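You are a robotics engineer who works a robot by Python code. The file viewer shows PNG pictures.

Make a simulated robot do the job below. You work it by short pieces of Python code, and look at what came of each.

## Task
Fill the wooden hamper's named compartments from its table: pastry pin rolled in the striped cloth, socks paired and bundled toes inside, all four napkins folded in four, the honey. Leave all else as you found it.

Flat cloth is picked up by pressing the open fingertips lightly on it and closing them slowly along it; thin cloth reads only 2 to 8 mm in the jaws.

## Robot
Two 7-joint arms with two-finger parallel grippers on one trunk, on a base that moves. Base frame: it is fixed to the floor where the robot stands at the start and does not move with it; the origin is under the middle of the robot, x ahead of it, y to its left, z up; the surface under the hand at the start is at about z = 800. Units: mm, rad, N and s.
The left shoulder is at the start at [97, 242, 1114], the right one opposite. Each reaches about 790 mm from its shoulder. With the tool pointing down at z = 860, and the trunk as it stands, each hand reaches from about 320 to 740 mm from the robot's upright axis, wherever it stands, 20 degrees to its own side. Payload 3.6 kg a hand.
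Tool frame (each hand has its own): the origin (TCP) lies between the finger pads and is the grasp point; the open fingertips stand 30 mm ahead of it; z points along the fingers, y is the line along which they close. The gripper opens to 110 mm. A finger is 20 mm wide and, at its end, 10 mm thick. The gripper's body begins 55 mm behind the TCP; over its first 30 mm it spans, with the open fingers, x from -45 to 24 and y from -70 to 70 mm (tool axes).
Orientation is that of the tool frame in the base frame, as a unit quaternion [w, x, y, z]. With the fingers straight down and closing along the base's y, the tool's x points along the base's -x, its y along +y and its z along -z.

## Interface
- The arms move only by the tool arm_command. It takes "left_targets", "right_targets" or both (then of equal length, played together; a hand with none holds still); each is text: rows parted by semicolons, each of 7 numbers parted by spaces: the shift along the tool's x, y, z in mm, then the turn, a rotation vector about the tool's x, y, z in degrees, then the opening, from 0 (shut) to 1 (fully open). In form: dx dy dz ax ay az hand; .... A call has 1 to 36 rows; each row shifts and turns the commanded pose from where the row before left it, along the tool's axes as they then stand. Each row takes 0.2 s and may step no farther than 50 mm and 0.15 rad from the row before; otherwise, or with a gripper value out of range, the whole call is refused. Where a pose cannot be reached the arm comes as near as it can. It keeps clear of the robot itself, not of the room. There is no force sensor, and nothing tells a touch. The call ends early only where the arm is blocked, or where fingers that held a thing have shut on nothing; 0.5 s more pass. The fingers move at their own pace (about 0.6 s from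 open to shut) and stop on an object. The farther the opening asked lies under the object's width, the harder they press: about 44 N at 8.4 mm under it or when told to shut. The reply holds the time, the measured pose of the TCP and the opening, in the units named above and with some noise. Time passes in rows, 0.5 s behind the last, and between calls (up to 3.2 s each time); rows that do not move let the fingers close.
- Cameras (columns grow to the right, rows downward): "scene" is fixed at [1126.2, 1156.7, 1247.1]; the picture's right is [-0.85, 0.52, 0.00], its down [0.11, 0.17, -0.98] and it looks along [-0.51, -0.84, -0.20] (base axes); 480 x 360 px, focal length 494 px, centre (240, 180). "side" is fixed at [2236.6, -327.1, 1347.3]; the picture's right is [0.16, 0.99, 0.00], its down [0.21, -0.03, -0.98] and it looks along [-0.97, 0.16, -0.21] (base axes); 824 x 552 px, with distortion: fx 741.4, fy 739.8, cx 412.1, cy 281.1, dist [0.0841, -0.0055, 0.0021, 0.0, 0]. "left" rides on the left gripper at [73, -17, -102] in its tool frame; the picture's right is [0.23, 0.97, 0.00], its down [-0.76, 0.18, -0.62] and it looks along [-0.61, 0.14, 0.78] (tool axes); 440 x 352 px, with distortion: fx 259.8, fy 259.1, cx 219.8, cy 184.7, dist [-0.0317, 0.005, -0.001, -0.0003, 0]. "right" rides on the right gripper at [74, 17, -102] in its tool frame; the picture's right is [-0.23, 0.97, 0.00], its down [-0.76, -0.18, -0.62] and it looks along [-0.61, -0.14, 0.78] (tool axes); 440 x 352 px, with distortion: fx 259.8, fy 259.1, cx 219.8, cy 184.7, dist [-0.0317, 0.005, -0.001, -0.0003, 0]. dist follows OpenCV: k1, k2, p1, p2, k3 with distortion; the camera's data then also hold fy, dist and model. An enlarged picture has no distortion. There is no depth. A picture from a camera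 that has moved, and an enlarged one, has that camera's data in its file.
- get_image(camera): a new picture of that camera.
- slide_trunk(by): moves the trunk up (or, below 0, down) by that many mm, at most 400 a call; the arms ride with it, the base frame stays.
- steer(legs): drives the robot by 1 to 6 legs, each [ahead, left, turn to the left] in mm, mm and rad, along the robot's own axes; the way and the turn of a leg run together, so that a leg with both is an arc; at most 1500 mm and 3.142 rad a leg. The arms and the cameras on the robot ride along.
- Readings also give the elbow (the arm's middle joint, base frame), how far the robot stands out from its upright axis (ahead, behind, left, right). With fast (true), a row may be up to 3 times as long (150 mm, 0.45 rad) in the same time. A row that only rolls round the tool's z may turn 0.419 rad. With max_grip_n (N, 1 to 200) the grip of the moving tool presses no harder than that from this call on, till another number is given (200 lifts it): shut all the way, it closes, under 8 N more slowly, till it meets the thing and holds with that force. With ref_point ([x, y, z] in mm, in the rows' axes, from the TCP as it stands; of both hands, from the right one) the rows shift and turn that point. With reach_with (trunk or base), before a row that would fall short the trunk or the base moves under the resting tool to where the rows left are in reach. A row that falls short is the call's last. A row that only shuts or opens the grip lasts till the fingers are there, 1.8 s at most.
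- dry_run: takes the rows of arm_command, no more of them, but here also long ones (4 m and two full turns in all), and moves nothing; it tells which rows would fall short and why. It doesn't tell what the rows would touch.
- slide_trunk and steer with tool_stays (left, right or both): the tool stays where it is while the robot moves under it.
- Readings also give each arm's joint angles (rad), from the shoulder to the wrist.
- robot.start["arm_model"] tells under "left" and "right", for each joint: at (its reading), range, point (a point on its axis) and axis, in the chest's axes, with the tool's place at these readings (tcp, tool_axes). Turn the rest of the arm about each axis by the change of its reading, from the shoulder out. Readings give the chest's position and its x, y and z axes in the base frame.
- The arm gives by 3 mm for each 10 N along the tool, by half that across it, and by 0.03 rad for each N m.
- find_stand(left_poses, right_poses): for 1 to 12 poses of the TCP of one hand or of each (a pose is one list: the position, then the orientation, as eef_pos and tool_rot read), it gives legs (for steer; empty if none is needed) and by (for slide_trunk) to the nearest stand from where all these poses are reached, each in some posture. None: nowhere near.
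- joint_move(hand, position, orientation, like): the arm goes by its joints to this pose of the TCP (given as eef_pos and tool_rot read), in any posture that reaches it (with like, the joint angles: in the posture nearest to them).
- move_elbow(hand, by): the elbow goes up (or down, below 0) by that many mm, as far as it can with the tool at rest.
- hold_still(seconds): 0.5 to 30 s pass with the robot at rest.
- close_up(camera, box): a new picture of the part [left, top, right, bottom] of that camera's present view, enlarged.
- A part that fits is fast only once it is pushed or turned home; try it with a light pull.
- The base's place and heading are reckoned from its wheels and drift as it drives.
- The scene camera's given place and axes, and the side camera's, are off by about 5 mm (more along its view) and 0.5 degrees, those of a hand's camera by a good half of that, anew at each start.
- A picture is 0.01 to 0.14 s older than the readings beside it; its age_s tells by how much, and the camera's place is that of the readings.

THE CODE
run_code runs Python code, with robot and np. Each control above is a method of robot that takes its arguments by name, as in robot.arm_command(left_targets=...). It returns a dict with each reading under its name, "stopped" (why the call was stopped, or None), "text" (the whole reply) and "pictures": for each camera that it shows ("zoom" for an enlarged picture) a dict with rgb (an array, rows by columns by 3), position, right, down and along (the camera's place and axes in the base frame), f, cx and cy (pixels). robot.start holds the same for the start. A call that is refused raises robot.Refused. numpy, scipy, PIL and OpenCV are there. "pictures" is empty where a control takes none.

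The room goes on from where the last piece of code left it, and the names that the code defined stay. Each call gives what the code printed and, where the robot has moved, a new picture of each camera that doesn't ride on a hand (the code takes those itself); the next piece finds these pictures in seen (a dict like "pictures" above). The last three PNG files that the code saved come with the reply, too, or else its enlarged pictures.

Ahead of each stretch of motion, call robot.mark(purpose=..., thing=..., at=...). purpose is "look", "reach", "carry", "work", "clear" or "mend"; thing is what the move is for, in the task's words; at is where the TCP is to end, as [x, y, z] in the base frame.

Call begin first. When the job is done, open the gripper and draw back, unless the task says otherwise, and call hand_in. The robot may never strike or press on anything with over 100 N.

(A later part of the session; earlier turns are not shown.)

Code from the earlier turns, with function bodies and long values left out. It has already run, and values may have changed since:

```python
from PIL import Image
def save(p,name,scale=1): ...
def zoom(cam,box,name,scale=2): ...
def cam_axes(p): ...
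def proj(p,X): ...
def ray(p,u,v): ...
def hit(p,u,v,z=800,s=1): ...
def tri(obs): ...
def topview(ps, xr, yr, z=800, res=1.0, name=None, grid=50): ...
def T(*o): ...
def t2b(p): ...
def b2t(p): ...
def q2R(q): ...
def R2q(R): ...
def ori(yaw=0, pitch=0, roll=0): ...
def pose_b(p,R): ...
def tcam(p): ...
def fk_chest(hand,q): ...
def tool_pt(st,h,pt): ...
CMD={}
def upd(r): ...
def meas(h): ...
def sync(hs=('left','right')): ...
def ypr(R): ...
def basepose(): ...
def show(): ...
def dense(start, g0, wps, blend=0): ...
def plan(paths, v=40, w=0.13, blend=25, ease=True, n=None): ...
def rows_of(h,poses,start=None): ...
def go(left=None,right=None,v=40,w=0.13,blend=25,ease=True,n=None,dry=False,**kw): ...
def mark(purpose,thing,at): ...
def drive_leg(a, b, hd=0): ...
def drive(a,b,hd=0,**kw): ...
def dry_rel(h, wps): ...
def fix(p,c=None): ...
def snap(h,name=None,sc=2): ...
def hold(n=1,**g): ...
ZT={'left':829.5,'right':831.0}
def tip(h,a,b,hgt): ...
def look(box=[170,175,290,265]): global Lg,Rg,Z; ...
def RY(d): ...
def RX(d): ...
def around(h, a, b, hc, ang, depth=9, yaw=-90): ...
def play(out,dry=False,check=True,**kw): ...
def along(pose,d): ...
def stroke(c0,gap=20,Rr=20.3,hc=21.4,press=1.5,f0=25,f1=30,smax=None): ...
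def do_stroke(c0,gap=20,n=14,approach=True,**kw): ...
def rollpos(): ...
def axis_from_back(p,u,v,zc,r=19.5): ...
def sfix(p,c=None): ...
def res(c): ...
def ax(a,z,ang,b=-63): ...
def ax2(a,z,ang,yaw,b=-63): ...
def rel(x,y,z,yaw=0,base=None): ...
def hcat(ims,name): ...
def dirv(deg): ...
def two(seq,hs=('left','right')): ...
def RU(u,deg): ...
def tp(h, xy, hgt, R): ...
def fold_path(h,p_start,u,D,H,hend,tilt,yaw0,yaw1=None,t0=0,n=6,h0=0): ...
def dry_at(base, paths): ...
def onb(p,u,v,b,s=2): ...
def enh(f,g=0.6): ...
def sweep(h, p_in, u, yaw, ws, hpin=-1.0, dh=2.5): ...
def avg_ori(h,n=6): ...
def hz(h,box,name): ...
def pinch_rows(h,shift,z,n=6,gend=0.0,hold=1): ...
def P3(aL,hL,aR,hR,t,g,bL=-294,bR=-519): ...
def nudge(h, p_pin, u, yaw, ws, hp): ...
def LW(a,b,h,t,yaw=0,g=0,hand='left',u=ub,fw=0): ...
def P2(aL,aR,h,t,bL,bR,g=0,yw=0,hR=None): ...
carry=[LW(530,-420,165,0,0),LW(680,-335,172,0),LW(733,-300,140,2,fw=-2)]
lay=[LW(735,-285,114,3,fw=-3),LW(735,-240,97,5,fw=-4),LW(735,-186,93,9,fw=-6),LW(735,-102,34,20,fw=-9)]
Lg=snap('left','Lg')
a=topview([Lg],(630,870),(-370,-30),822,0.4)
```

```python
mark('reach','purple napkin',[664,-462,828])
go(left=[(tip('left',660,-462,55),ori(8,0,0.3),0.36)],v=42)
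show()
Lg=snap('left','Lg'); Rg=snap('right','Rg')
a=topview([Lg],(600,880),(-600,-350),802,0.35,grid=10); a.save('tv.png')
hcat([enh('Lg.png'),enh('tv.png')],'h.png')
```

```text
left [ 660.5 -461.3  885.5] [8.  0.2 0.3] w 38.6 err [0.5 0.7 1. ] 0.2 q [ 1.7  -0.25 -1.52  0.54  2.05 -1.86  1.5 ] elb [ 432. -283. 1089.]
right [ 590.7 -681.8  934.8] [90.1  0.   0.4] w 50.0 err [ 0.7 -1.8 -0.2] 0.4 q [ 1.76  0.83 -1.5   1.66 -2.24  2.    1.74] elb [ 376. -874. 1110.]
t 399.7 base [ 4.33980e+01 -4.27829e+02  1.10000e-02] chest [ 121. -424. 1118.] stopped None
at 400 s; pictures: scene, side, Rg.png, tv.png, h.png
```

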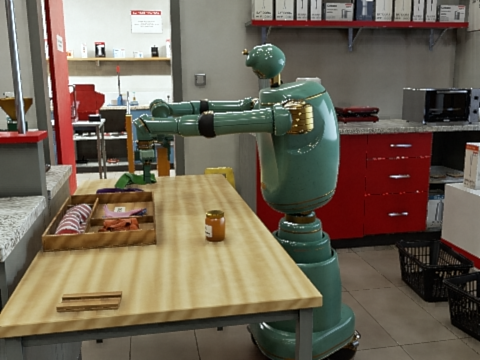

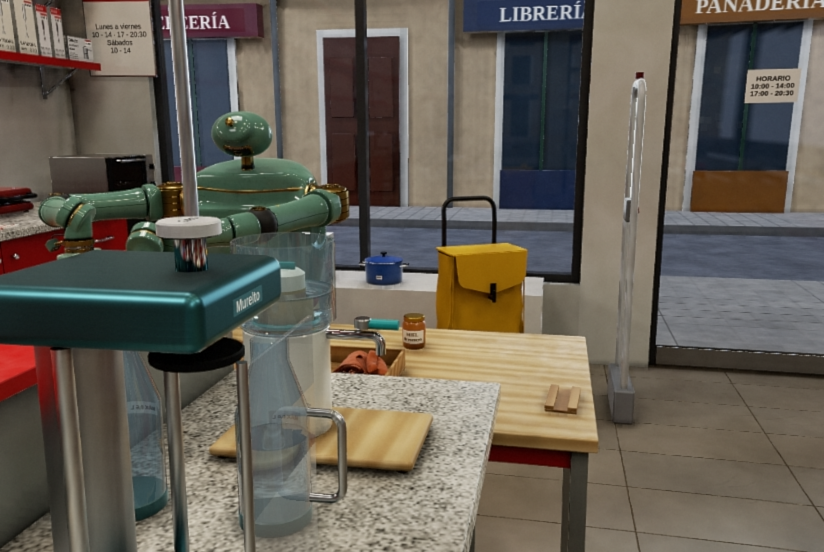

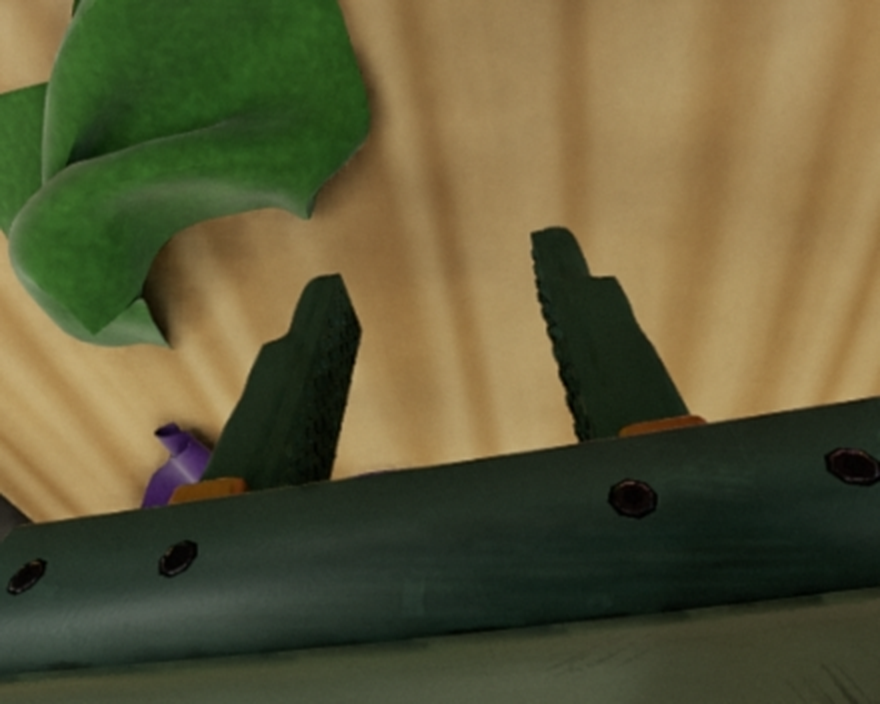

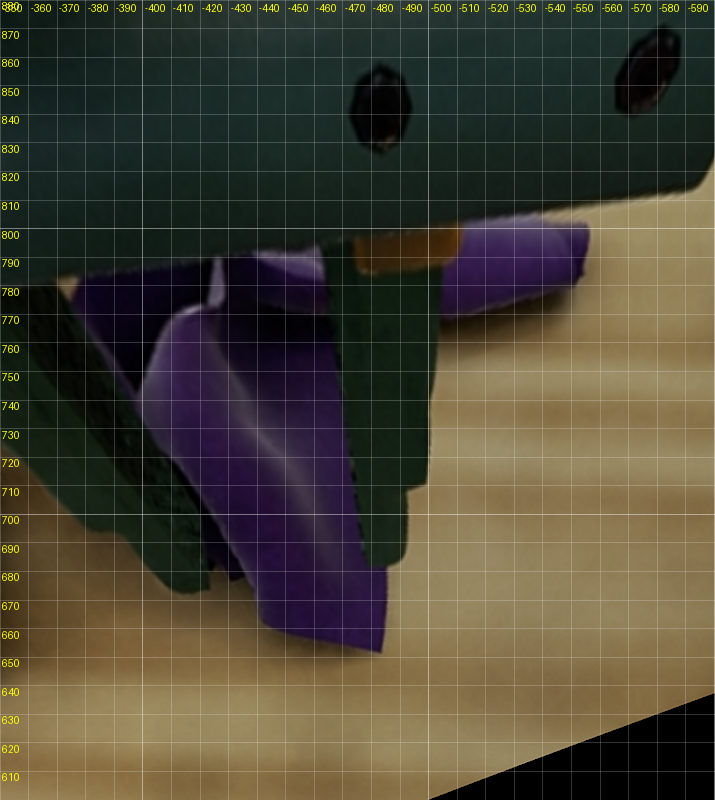

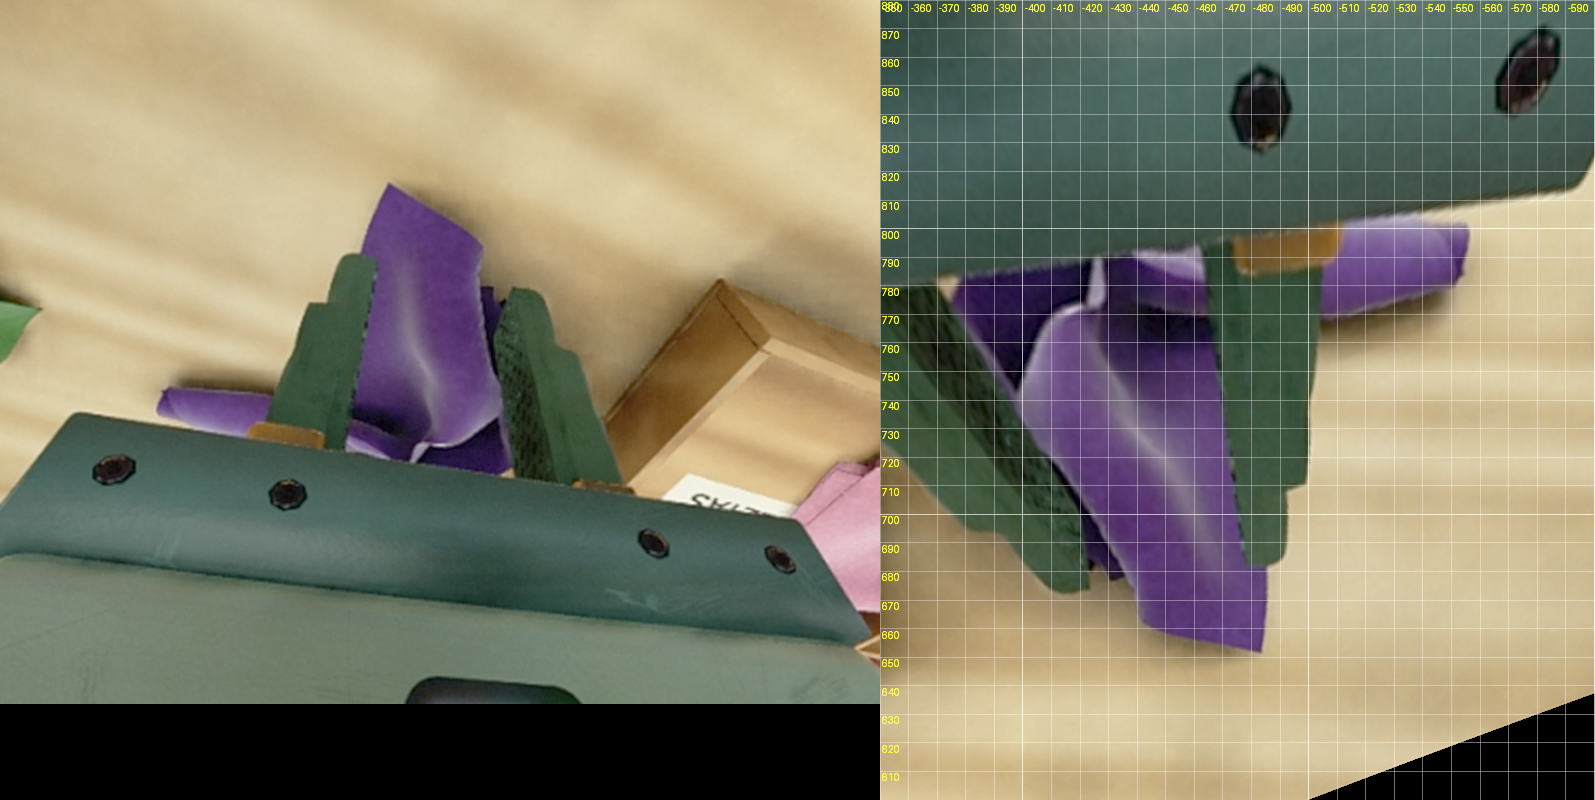

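```python
go(left=[(tip('left',667,-467,14),ori(0,0,0.2),0.27),(tip('left',667,-467,-1),None,None)],v=22,blend=4)
show()
play({'left':pinch_rows('left',(0,0),ZT['left']-1,n=6)})
show()
mark('work','purple napkin',[600,-420,960])
Lg=snap('left','Lg'); enh('Lg.png').save('e1.png')
```

```text
Traceback (most recent call last):
  File "code142", line 1, in <module>
    go(left=[(tip('left',667,-467,14),ori(0,0,0.2),0.27),(tip('left',667,-467,-1),None,None)],v=22,blend=4)
    ~~^^^^^^^^^^^^^^^^^^^^^^^^^^^^^^^^^^^^^^^^^^^^^^^^^^^^^^^^^^^^^^^^^^^^^^^^^^^^^^^^^^^^^^^^^^^^^^^^^^^^^
RuntimeError: not moved: left hand would fall short: row 3 (row 3: joint 2 at its end (1 is at the shoulder); short by 6.0 mm and 0.017 rad; the last pose is in reach with the trunk moved by -150.0 mm; )
at 400 s; pictures: scene, side
```

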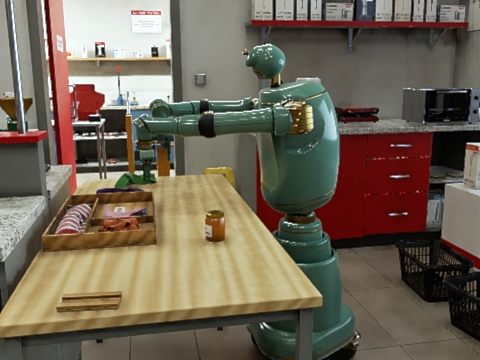

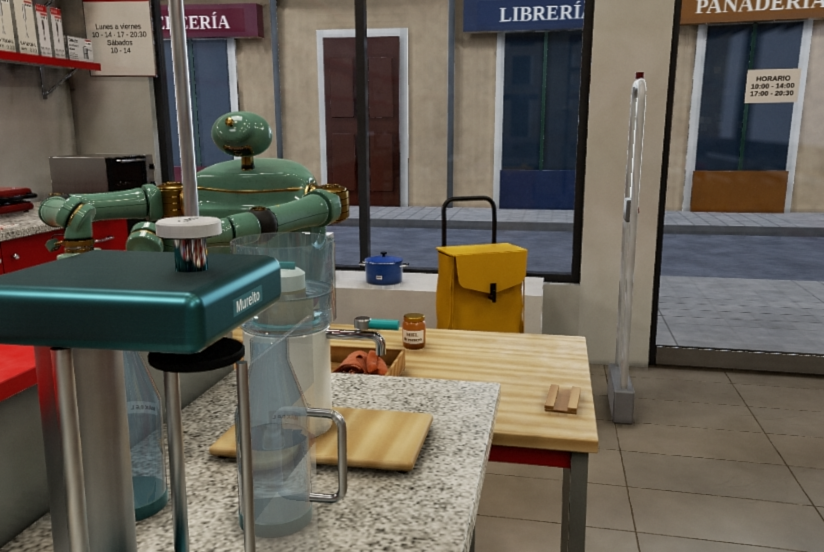

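```python
R=RY(-7)*ori(0,0,0.2)
w=[tp('left',(667,-467),14,R)+(0.27,),tp('left',(667,-467),0,R)+(0.27,)]
go(left=w,v=22,blend=4)
show()
play({'left':pinch_rows('left',(0,0),CMD['left'][0][2],n=6)})
show()
Lg=snap('left','Lg'); enh('Lg.png').save('e1.png')
```

```text
left [ 664.3 -466.6  831.6] [-0.   7.1  0.5] w 30.5 err [0.9 0.5 2.3] 0.3 q [ 1.61 -0.2  -1.58  0.66  1.83 -1.64  1.37] elb [ 432. -270. 1059.]
right [ 590.5 -681.9  935.2] [90.1  0.   0.4] w 50.0 err [ 0.5 -1.9  0.2] 0.4 q [ 1.76  0.83 -1.5   1.66 -2.24  2.    1.74] elb [ 376. -874. 1110.]
t 401.1 base [ 4.34320e+01 -4.27923e+02  1.10000e-02] chest [ 120. -424. 1118.] stopped None
left [ 664.  -467.1  831.4] [0.2 7.2 0.1] w 0.0 err [ 0.7 -0.   2. ] 0.3 q [ 1.6  -0.2  -1.57  0.67  1.83 -1.64  1.38] elb [ 432. -269. 1059.]
right [ 590.5 -681.9  935. ] [90.1  0.   0.4] w 50.0 err [ 0.5 -1.9 -0. ] 0.4 q [ 1.76  0.83 -1.5   1.66 -2.24  2.    1.74] elb [ 376. -874. 1110.]
t 403.8 base [ 4.34320e+01 -4.27923e+02  1.10000e-02] chest [ 120. -424. 1118.] stopped None
at 404 s; pictures: scene, side, Lg.png, e1.png
```

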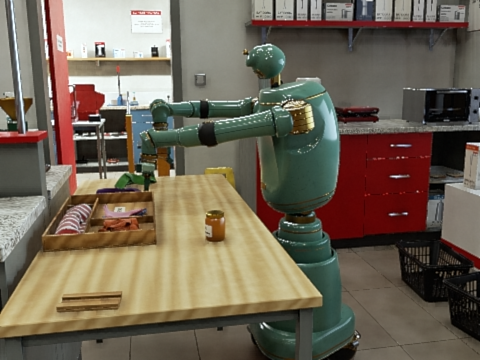

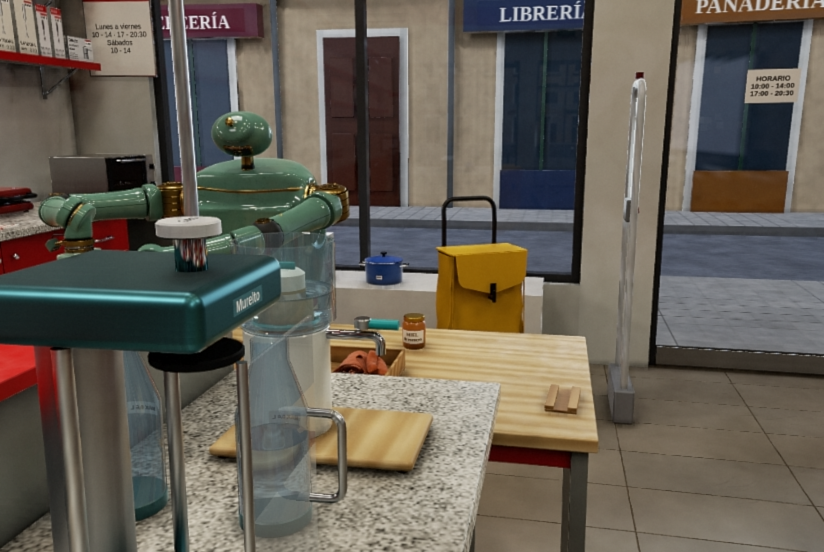

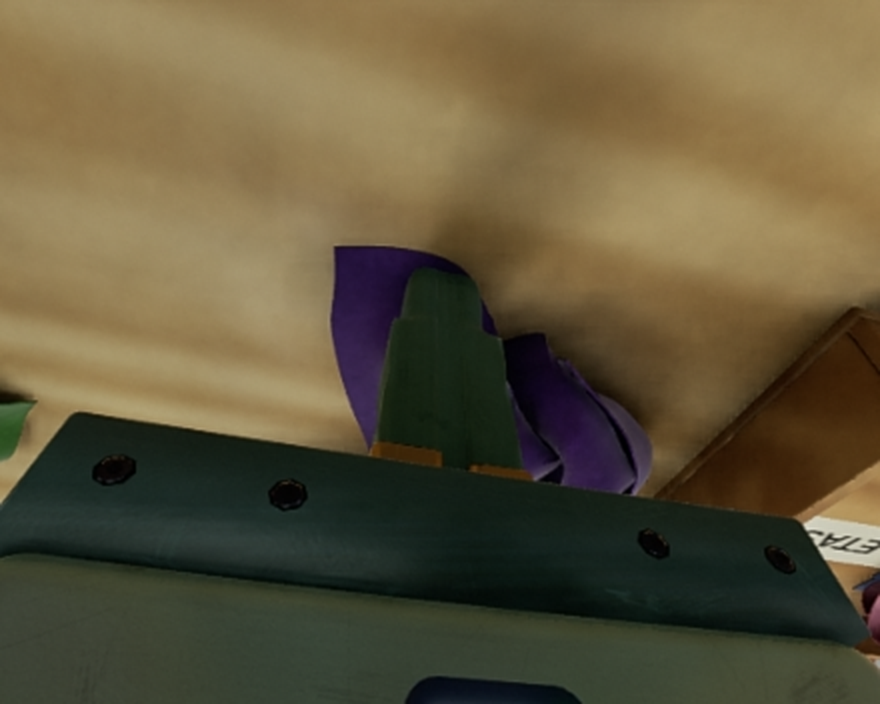

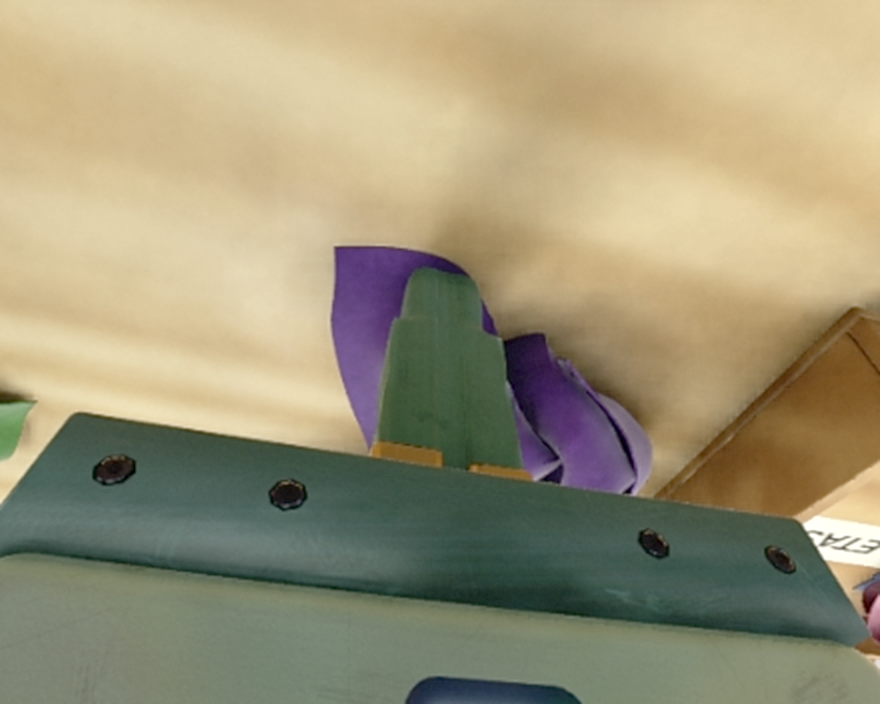

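```python
mark('mend','purple napkin',[500,-440,829])
w=[tp('left',(620,-460),-0.8,RY(-3)*ori(0))+(0,),tp('left',(495,-440),-1.3,ori(0))+(0,)]
go(left=w,v=22,blend=10)
show()
go(left=[(tip('left',494,-440,15),ori(0),0.05),(tip('left',500,-445,60),ori(0,0,0.4),0.4)],right=[([590,-675,935],ori(90),0.45),([600,-620,935],ori(90),0.4)],v=30,blend=8)
show()
Lg=snap('left','Lg'); Rg=snap('right','Rg')
a=topview([Lg],(450,740),(-600,-320),802,0.35,grid=10); b=topview([Rg],(450,740),(-600,-320),802,0.35,grid=10); hcat([a,b],'tv.png'); enh('tv.png').save('tv2.png')
hcat([enh('Lg.png'),enh('Rg.png')],'h.png')
Z=sfix(tcam(zoom('scene',[120,170,200,215],'z1.png',2)))
```

```text
left [ 496.3 -440.2  830.6] [ 0.1  0.5 -0. ] w 0.0 err [ 1.3 -0.2  2.4] 0.5 q [ 1.68  0.15 -1.73  1.65  1.94 -1.68  2.02] elb [ 447. -160. 1073.]
right [ 590.7 -682.   934.9] [90.1  0.   0.4] w 50.0 err [ 0.7 -2.  -0.1] 0.4 q [ 1.76  0.84 -1.5   1.66 -2.24  2.    1.74] elb [ 376. -875. 1110.]
t 406.2 base [ 4.34320e+01 -4.27923e+02  1.10000e-02] chest [ 121. -424. 1118.] stopped None
left [ 500.1 -444.9  889.7] [0.1 0.2 0.4] w 44.0 err [0.1 0.1 0.2] 0.2 q [ 1.81  0.14 -1.7   1.66  2.11 -1.75  2.04] elb [ 450. -163. 1116.]
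right [ 600.5 -621.1  934.3] [90.  -0.2  0.1] w 44.0 err [ 0.5 -1.1 -0.7] 0.2 q [ 1.76  0.68 -1.49  1.6  -2.26  2.01  1.84] elb [ 406. -835. 1108.]
t 407.5 base [ 4.34320e+01 -4.27923e+02  1.10000e-02] chest [ 121. -424. 1118.] stopped None
at 407 s; pictures: scene, side, tv2.png, h.png, z1.png
```

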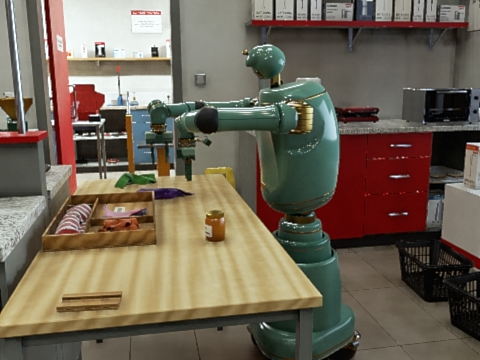

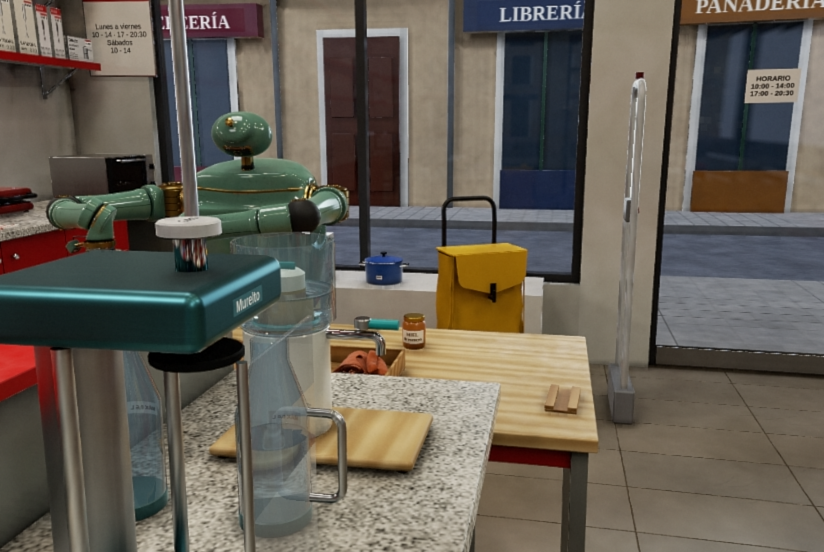

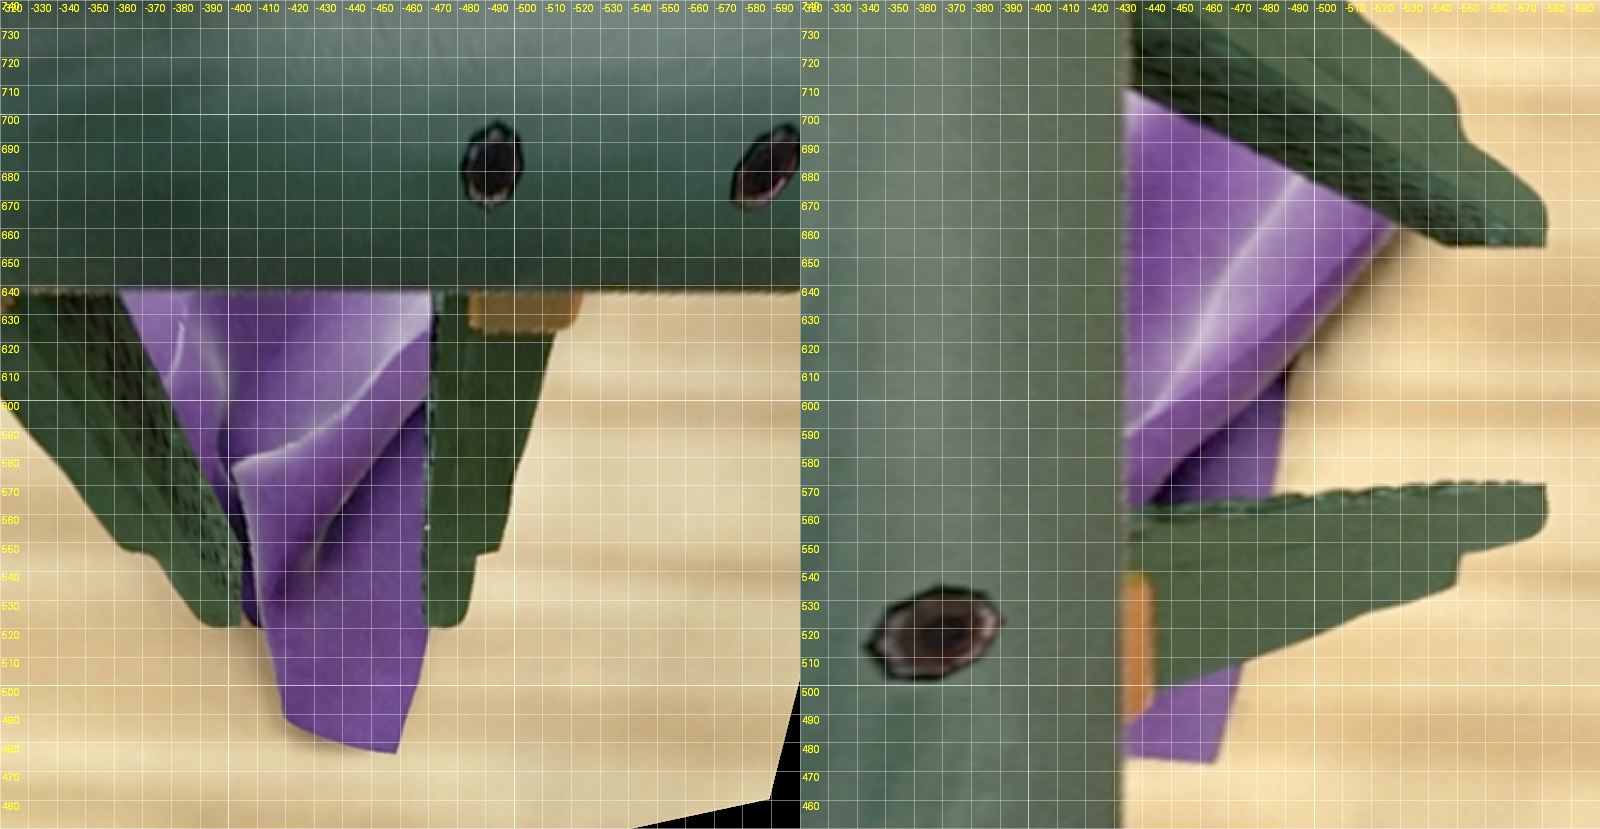

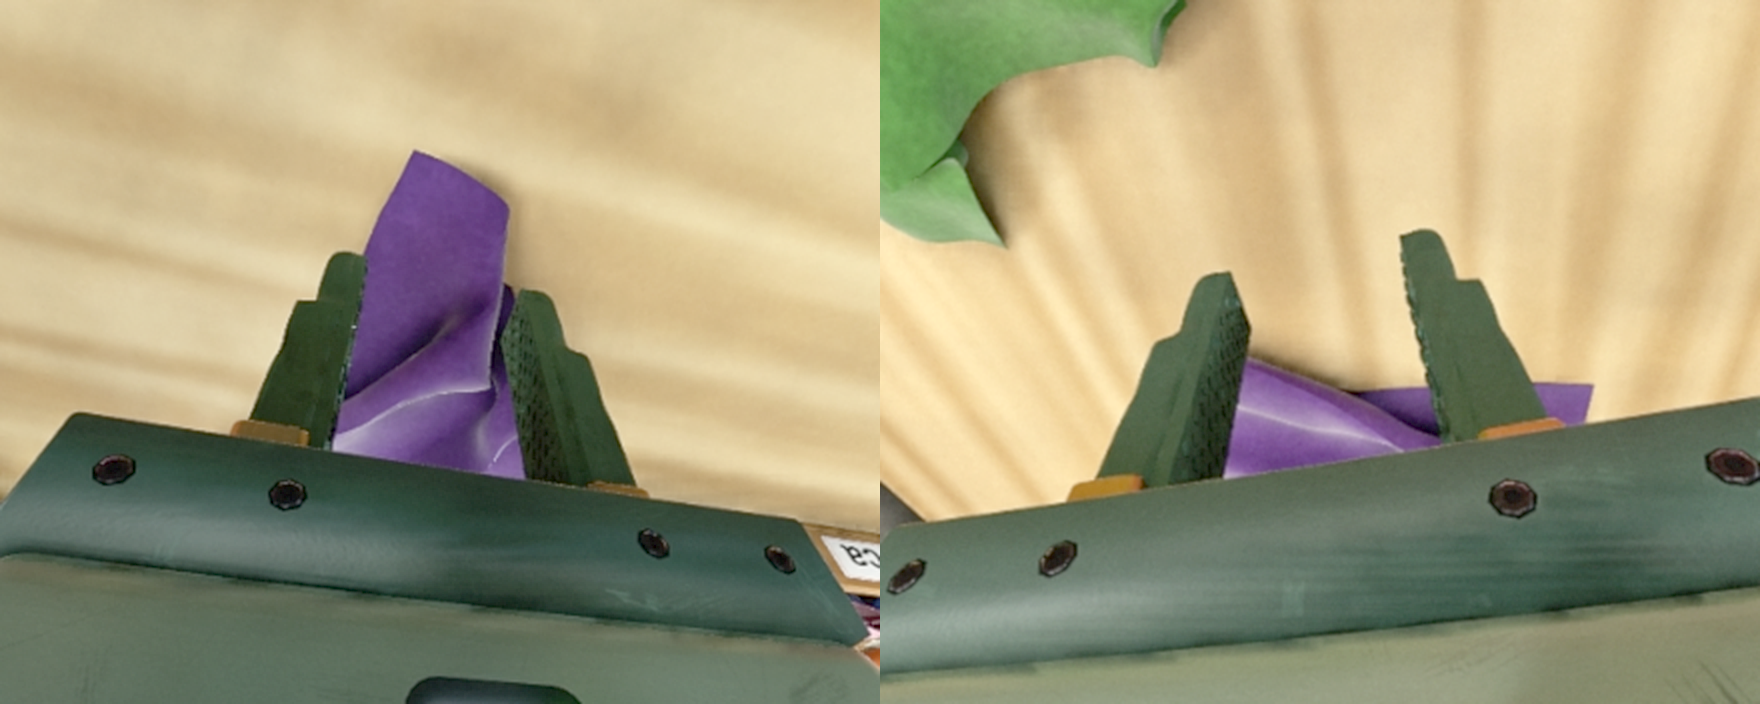

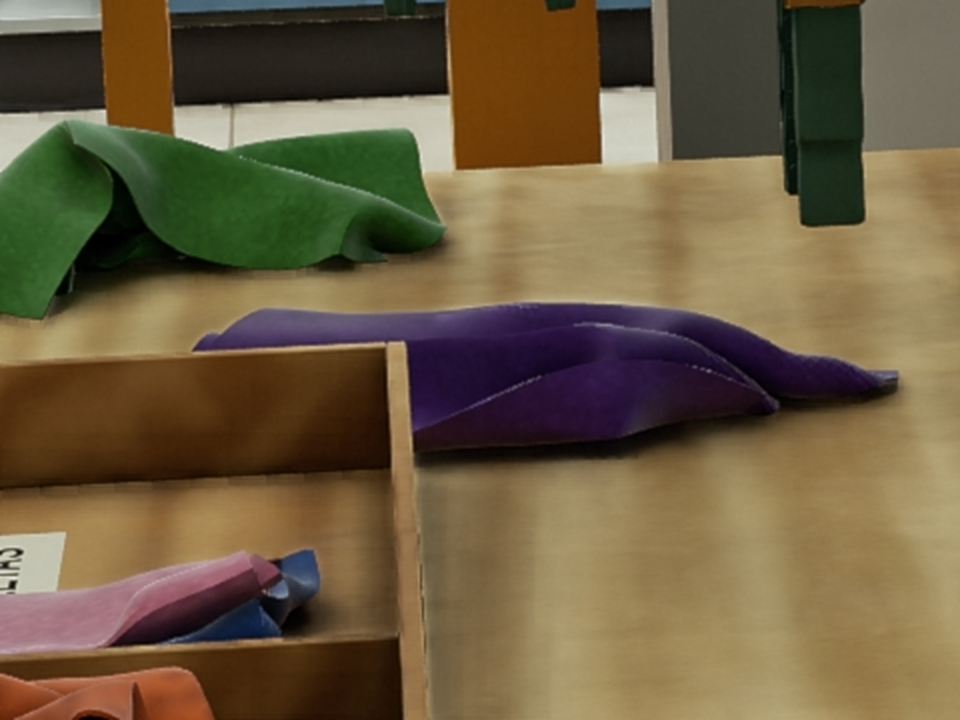

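```python
mark('reach','purple napkin',[505,-453,827])
go(left=[(tip('left',505,-453,22),ori(-104,0,0.3),0.4),(tip('left',505,-453,-2.5),None,None)],v=26,blend=4)
show()
play({'left':pinch_rows('left',(0,0),ZT['left']-2.5,n=8)})
show()
Lg=snap('left','Lg'); enh('Lg.png').save('e1.png')
Z=sfix(tcam(zoom('scene',[140,172,210,215],'z1.png',2)))
```

```text
left [ 505.5 -452.6  830. ] [-103.8   -0.2    0.6] w 44.0 err [0.5 0.4 3. ] 0.4 q [ 1.45  0.11 -1.47  1.57  1.88 -2.    0.27] elb [ 433. -172. 1012.]
right [ 600.  -621.1  934.5] [90.  -0.2  0.1] w 44.0 err [-0.  -1.1 -0.5] 0.2 q [ 1.76  0.68 -1.49  1.6  -2.26  2.    1.84] elb [ 406. -835. 1108.]
t 411.3 base [ 4.34320e+01 -4.27923e+02  1.10000e-02] chest [ 120. -424. 1118.] stopped None
left [ 505.5 -452.9  830. ] [-104.    -0.3    0.8] w 2.2 err [0.5 0.1 2.9] 0.6 q [ 1.45  0.11 -1.47  1.58  1.88 -2.    0.27] elb [ 433. -172. 1013.]
right [ 600.1 -621.2  934.4] [90.  -0.2  0.1] w 44.0 err [ 0.1 -1.2 -0.6] 0.2 q [ 1.76  0.68 -1.49  1.6  -2.26  2.01  1.84] elb [ 406. -835. 1108.]
t 419.5 base [ 4.34320e+01 -4.27923e+02  1.10000e-02] chest [ 121. -424. 1118.] stopped None
at 420 s; pictures: scene, side, Lg.png, e1.png, z1.png
```

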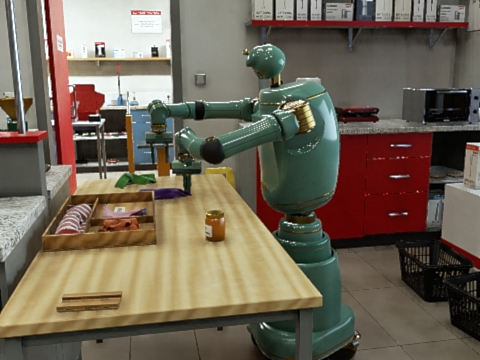

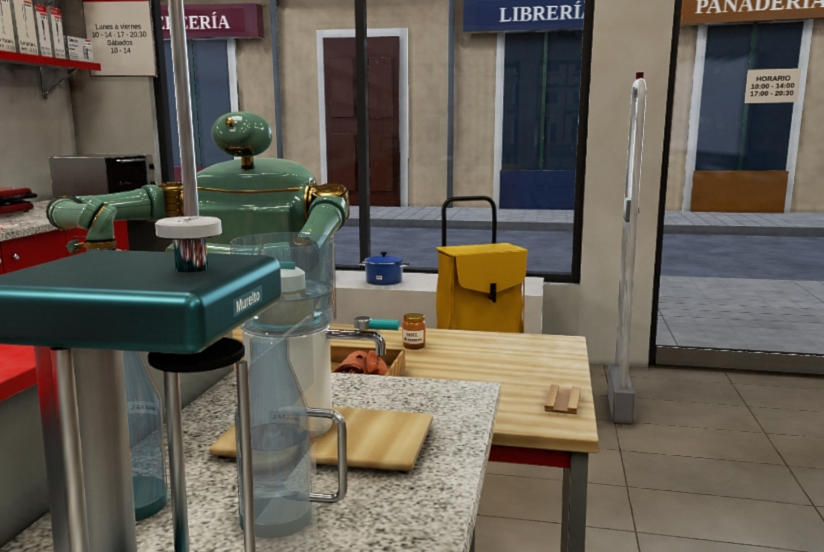

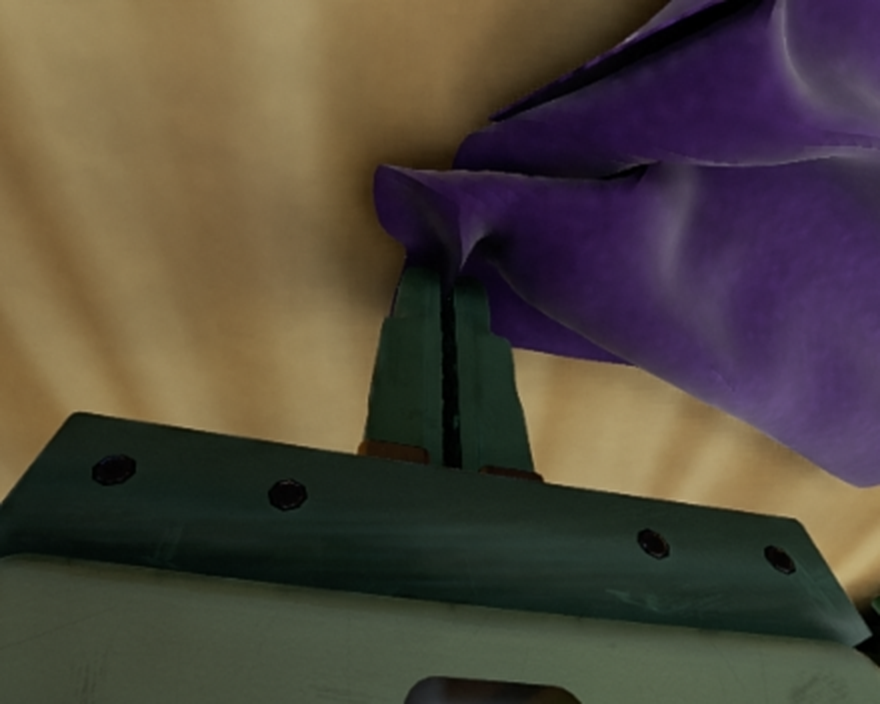

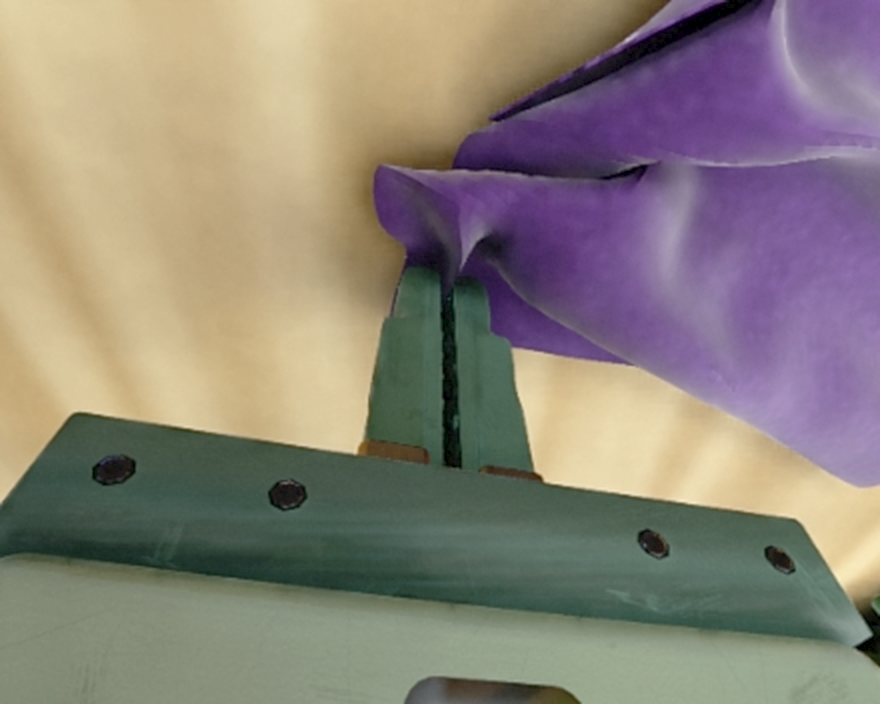

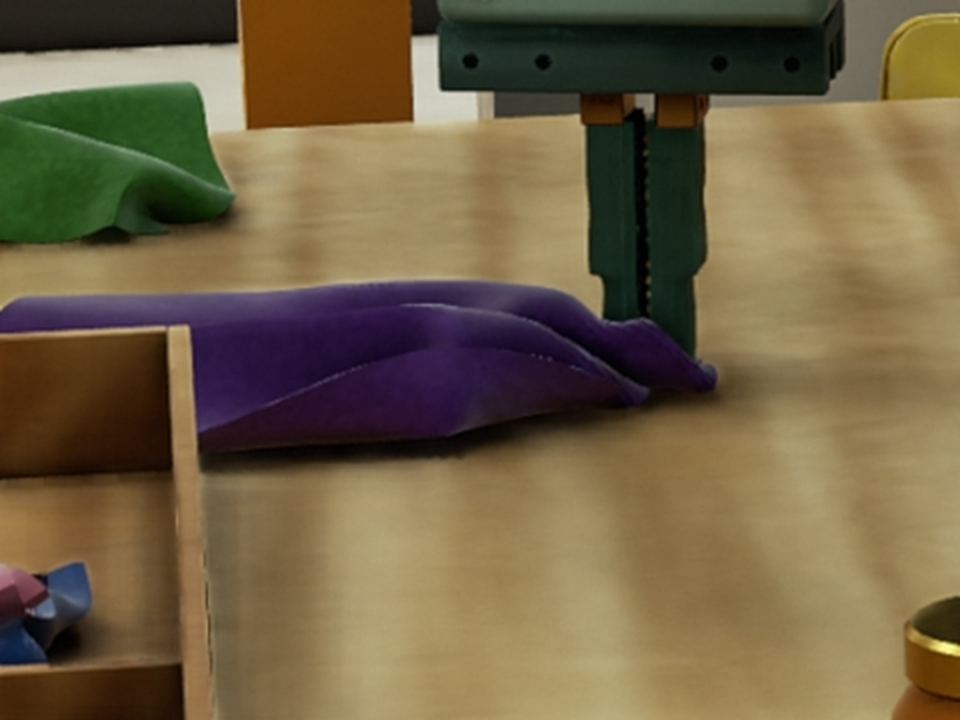

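```python
mark('work','purple napkin',[450,-340,1040])
go(left=[(tip('left',470,-430,100),ori(-112),0),(tip('left',450,-360,215),ori(-135),0)],right=[([570,-620,935],ori(90),0.4),([520,-600,935],ori(90),0.4)],v=32)
show()
robot.hold_still(seconds=0.5); sync()
Lg=snap('left','Lg'); Rg=snap('right','Rg')
hcat([enh('Lg.png'),enh('Rg.png')],'h.png')
Z=sfix(tcam(zoom('scene',[135,125,255,215],'z1.png',2))); enh('z1.png',0.6).save('e1.png')
```

```text
left [ 450.1 -358.8 1045.3] [-1.347e+02  1.000e-01  3.000e-01] w 2.2 err [0.1 1.2 0.8] 0.4 q [ 1.92  0.41 -1.31  1.98  2.64 -2.27  0.07] elb [ 430.  -80. 1161.]
right [ 520.5 -600.9  935. ] [90.1 -0.3  0.1] w 44.0 err [ 0.5 -0.9 -0. ] 0.4 q [ 1.72  0.76 -1.44  1.96 -2.28  2.05  2.08] elb [ 390. -857. 1100.]
t 422.0 base [ 4.34320e+01 -4.27923e+02  1.10000e-02] chest [ 121. -424. 1117.] stopped None
at 425 s; pictures: scene, side, h.png, z1.png, e1.png
```

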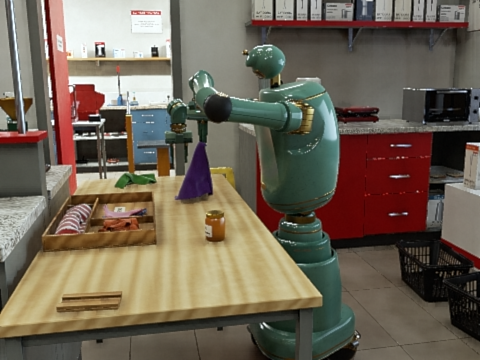

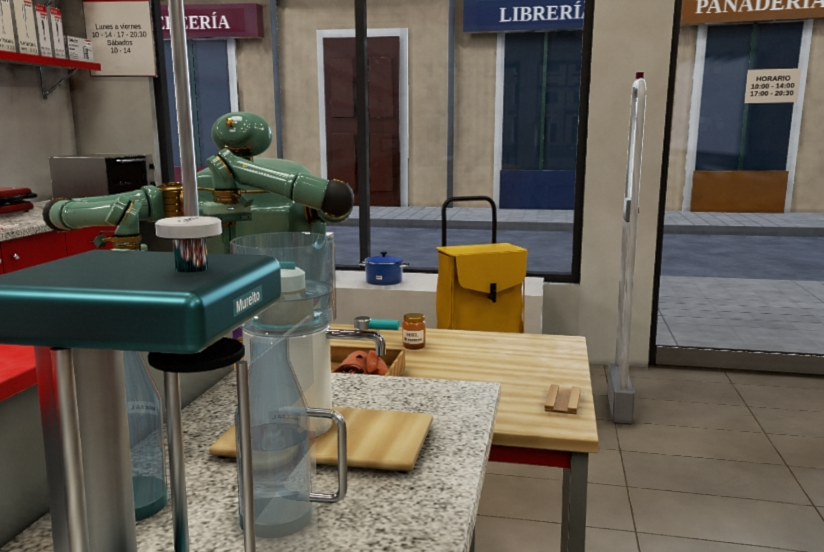

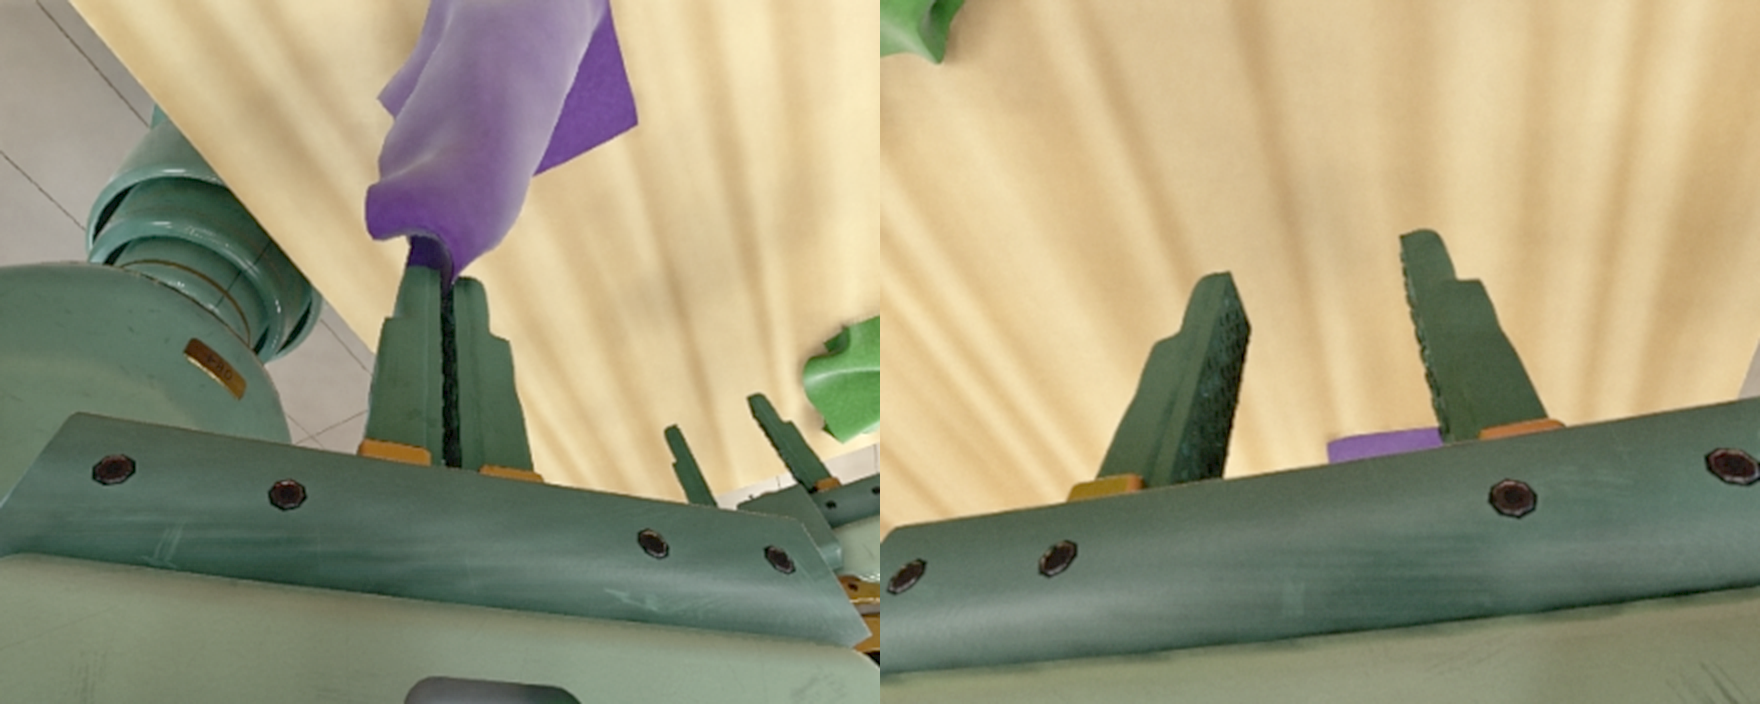

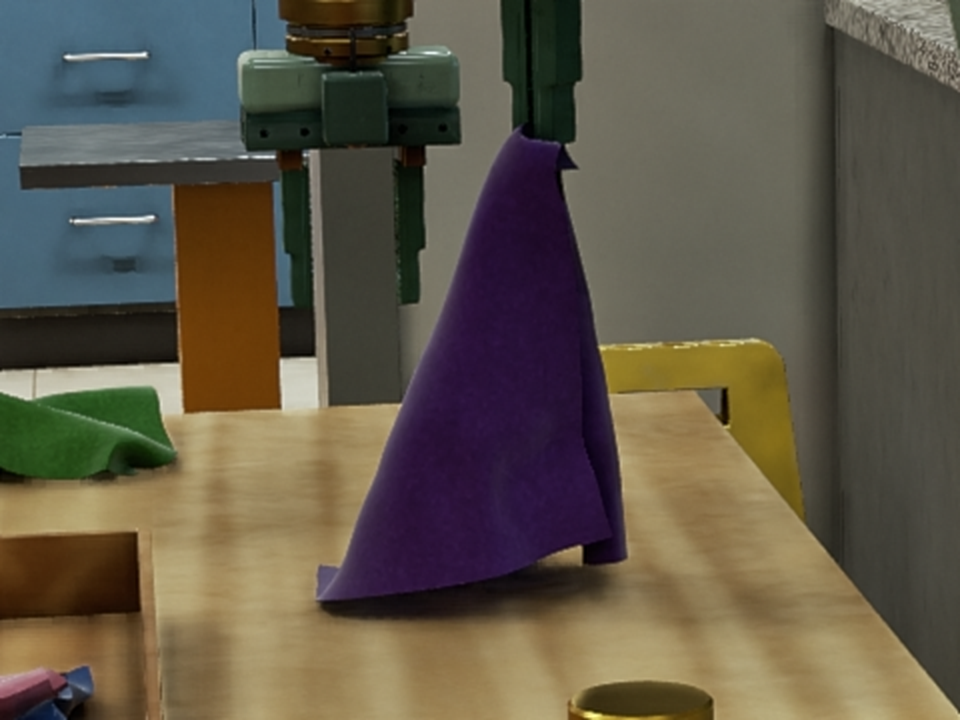

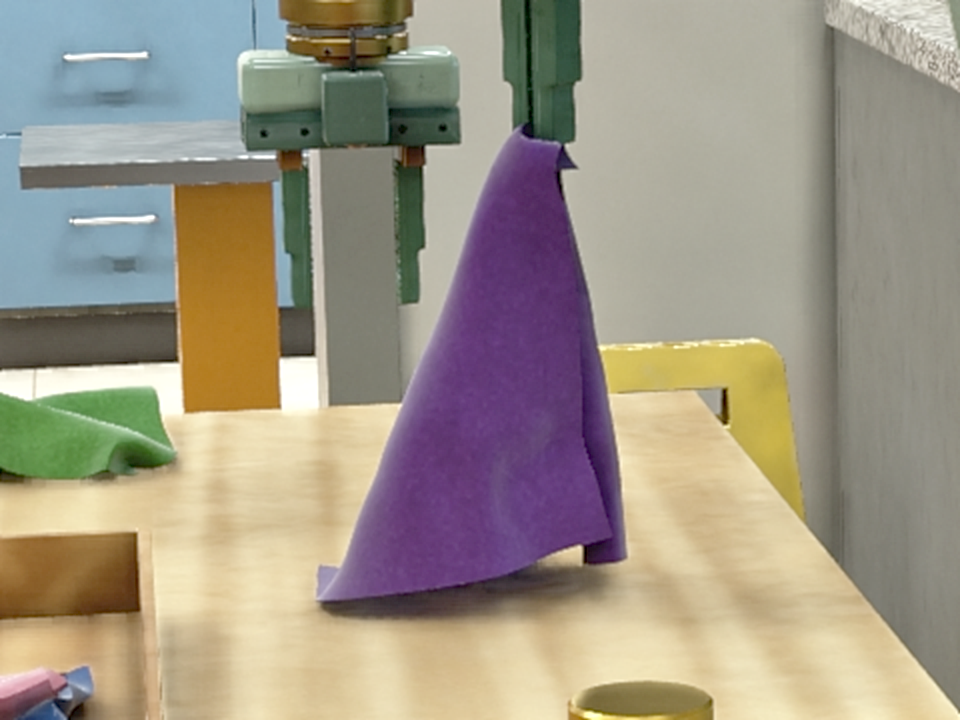

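```python
for s in [(610,540),(585,565),(626,560)]: print(s,T((Z,s[0]/2,s[1]/2),(Lg,378/2,98/2)))
print(T((Z,318/2,566/2),(Lg,637/2,124/2)),T((Z,318/2,566/2),(Rg,448/2,437/2)))
Z2=sfix(tcam(zoom('scene',[195,175,225,203],'z2.png',2))); enh('z2.png',0.5).save('e1.png')
za=hz('left',[170,0,330,128],'za.png'); enh('za.png').save('e2.png')
```

```text
(610, 540) (array([ 429.3, -326.2,  833. ]), [array([-2.1,  0.5]), array([-1.6,  1. ])])
(585, 565) (array([ 434.3, -327.8,  822.2]), [array([ 5.1, -1. ]), array([ 3.7, -2.3])])
(626, 560) (array([ 424.5, -327.1,  822.3]), [array([-4.9,  1.1]), array([-3.7,  2.2])])
(array([ 556.6, -425.7,  804.2]), [array([2.9, 0.6]), array([ 2.4, -0.9])]) (array([ 555.4, -437.2,  801.8]), [array([3.4, 0.4]), array([-2.6,  0.5])])
at 425 s; pictures: e1.png, za.png, e2.png
```

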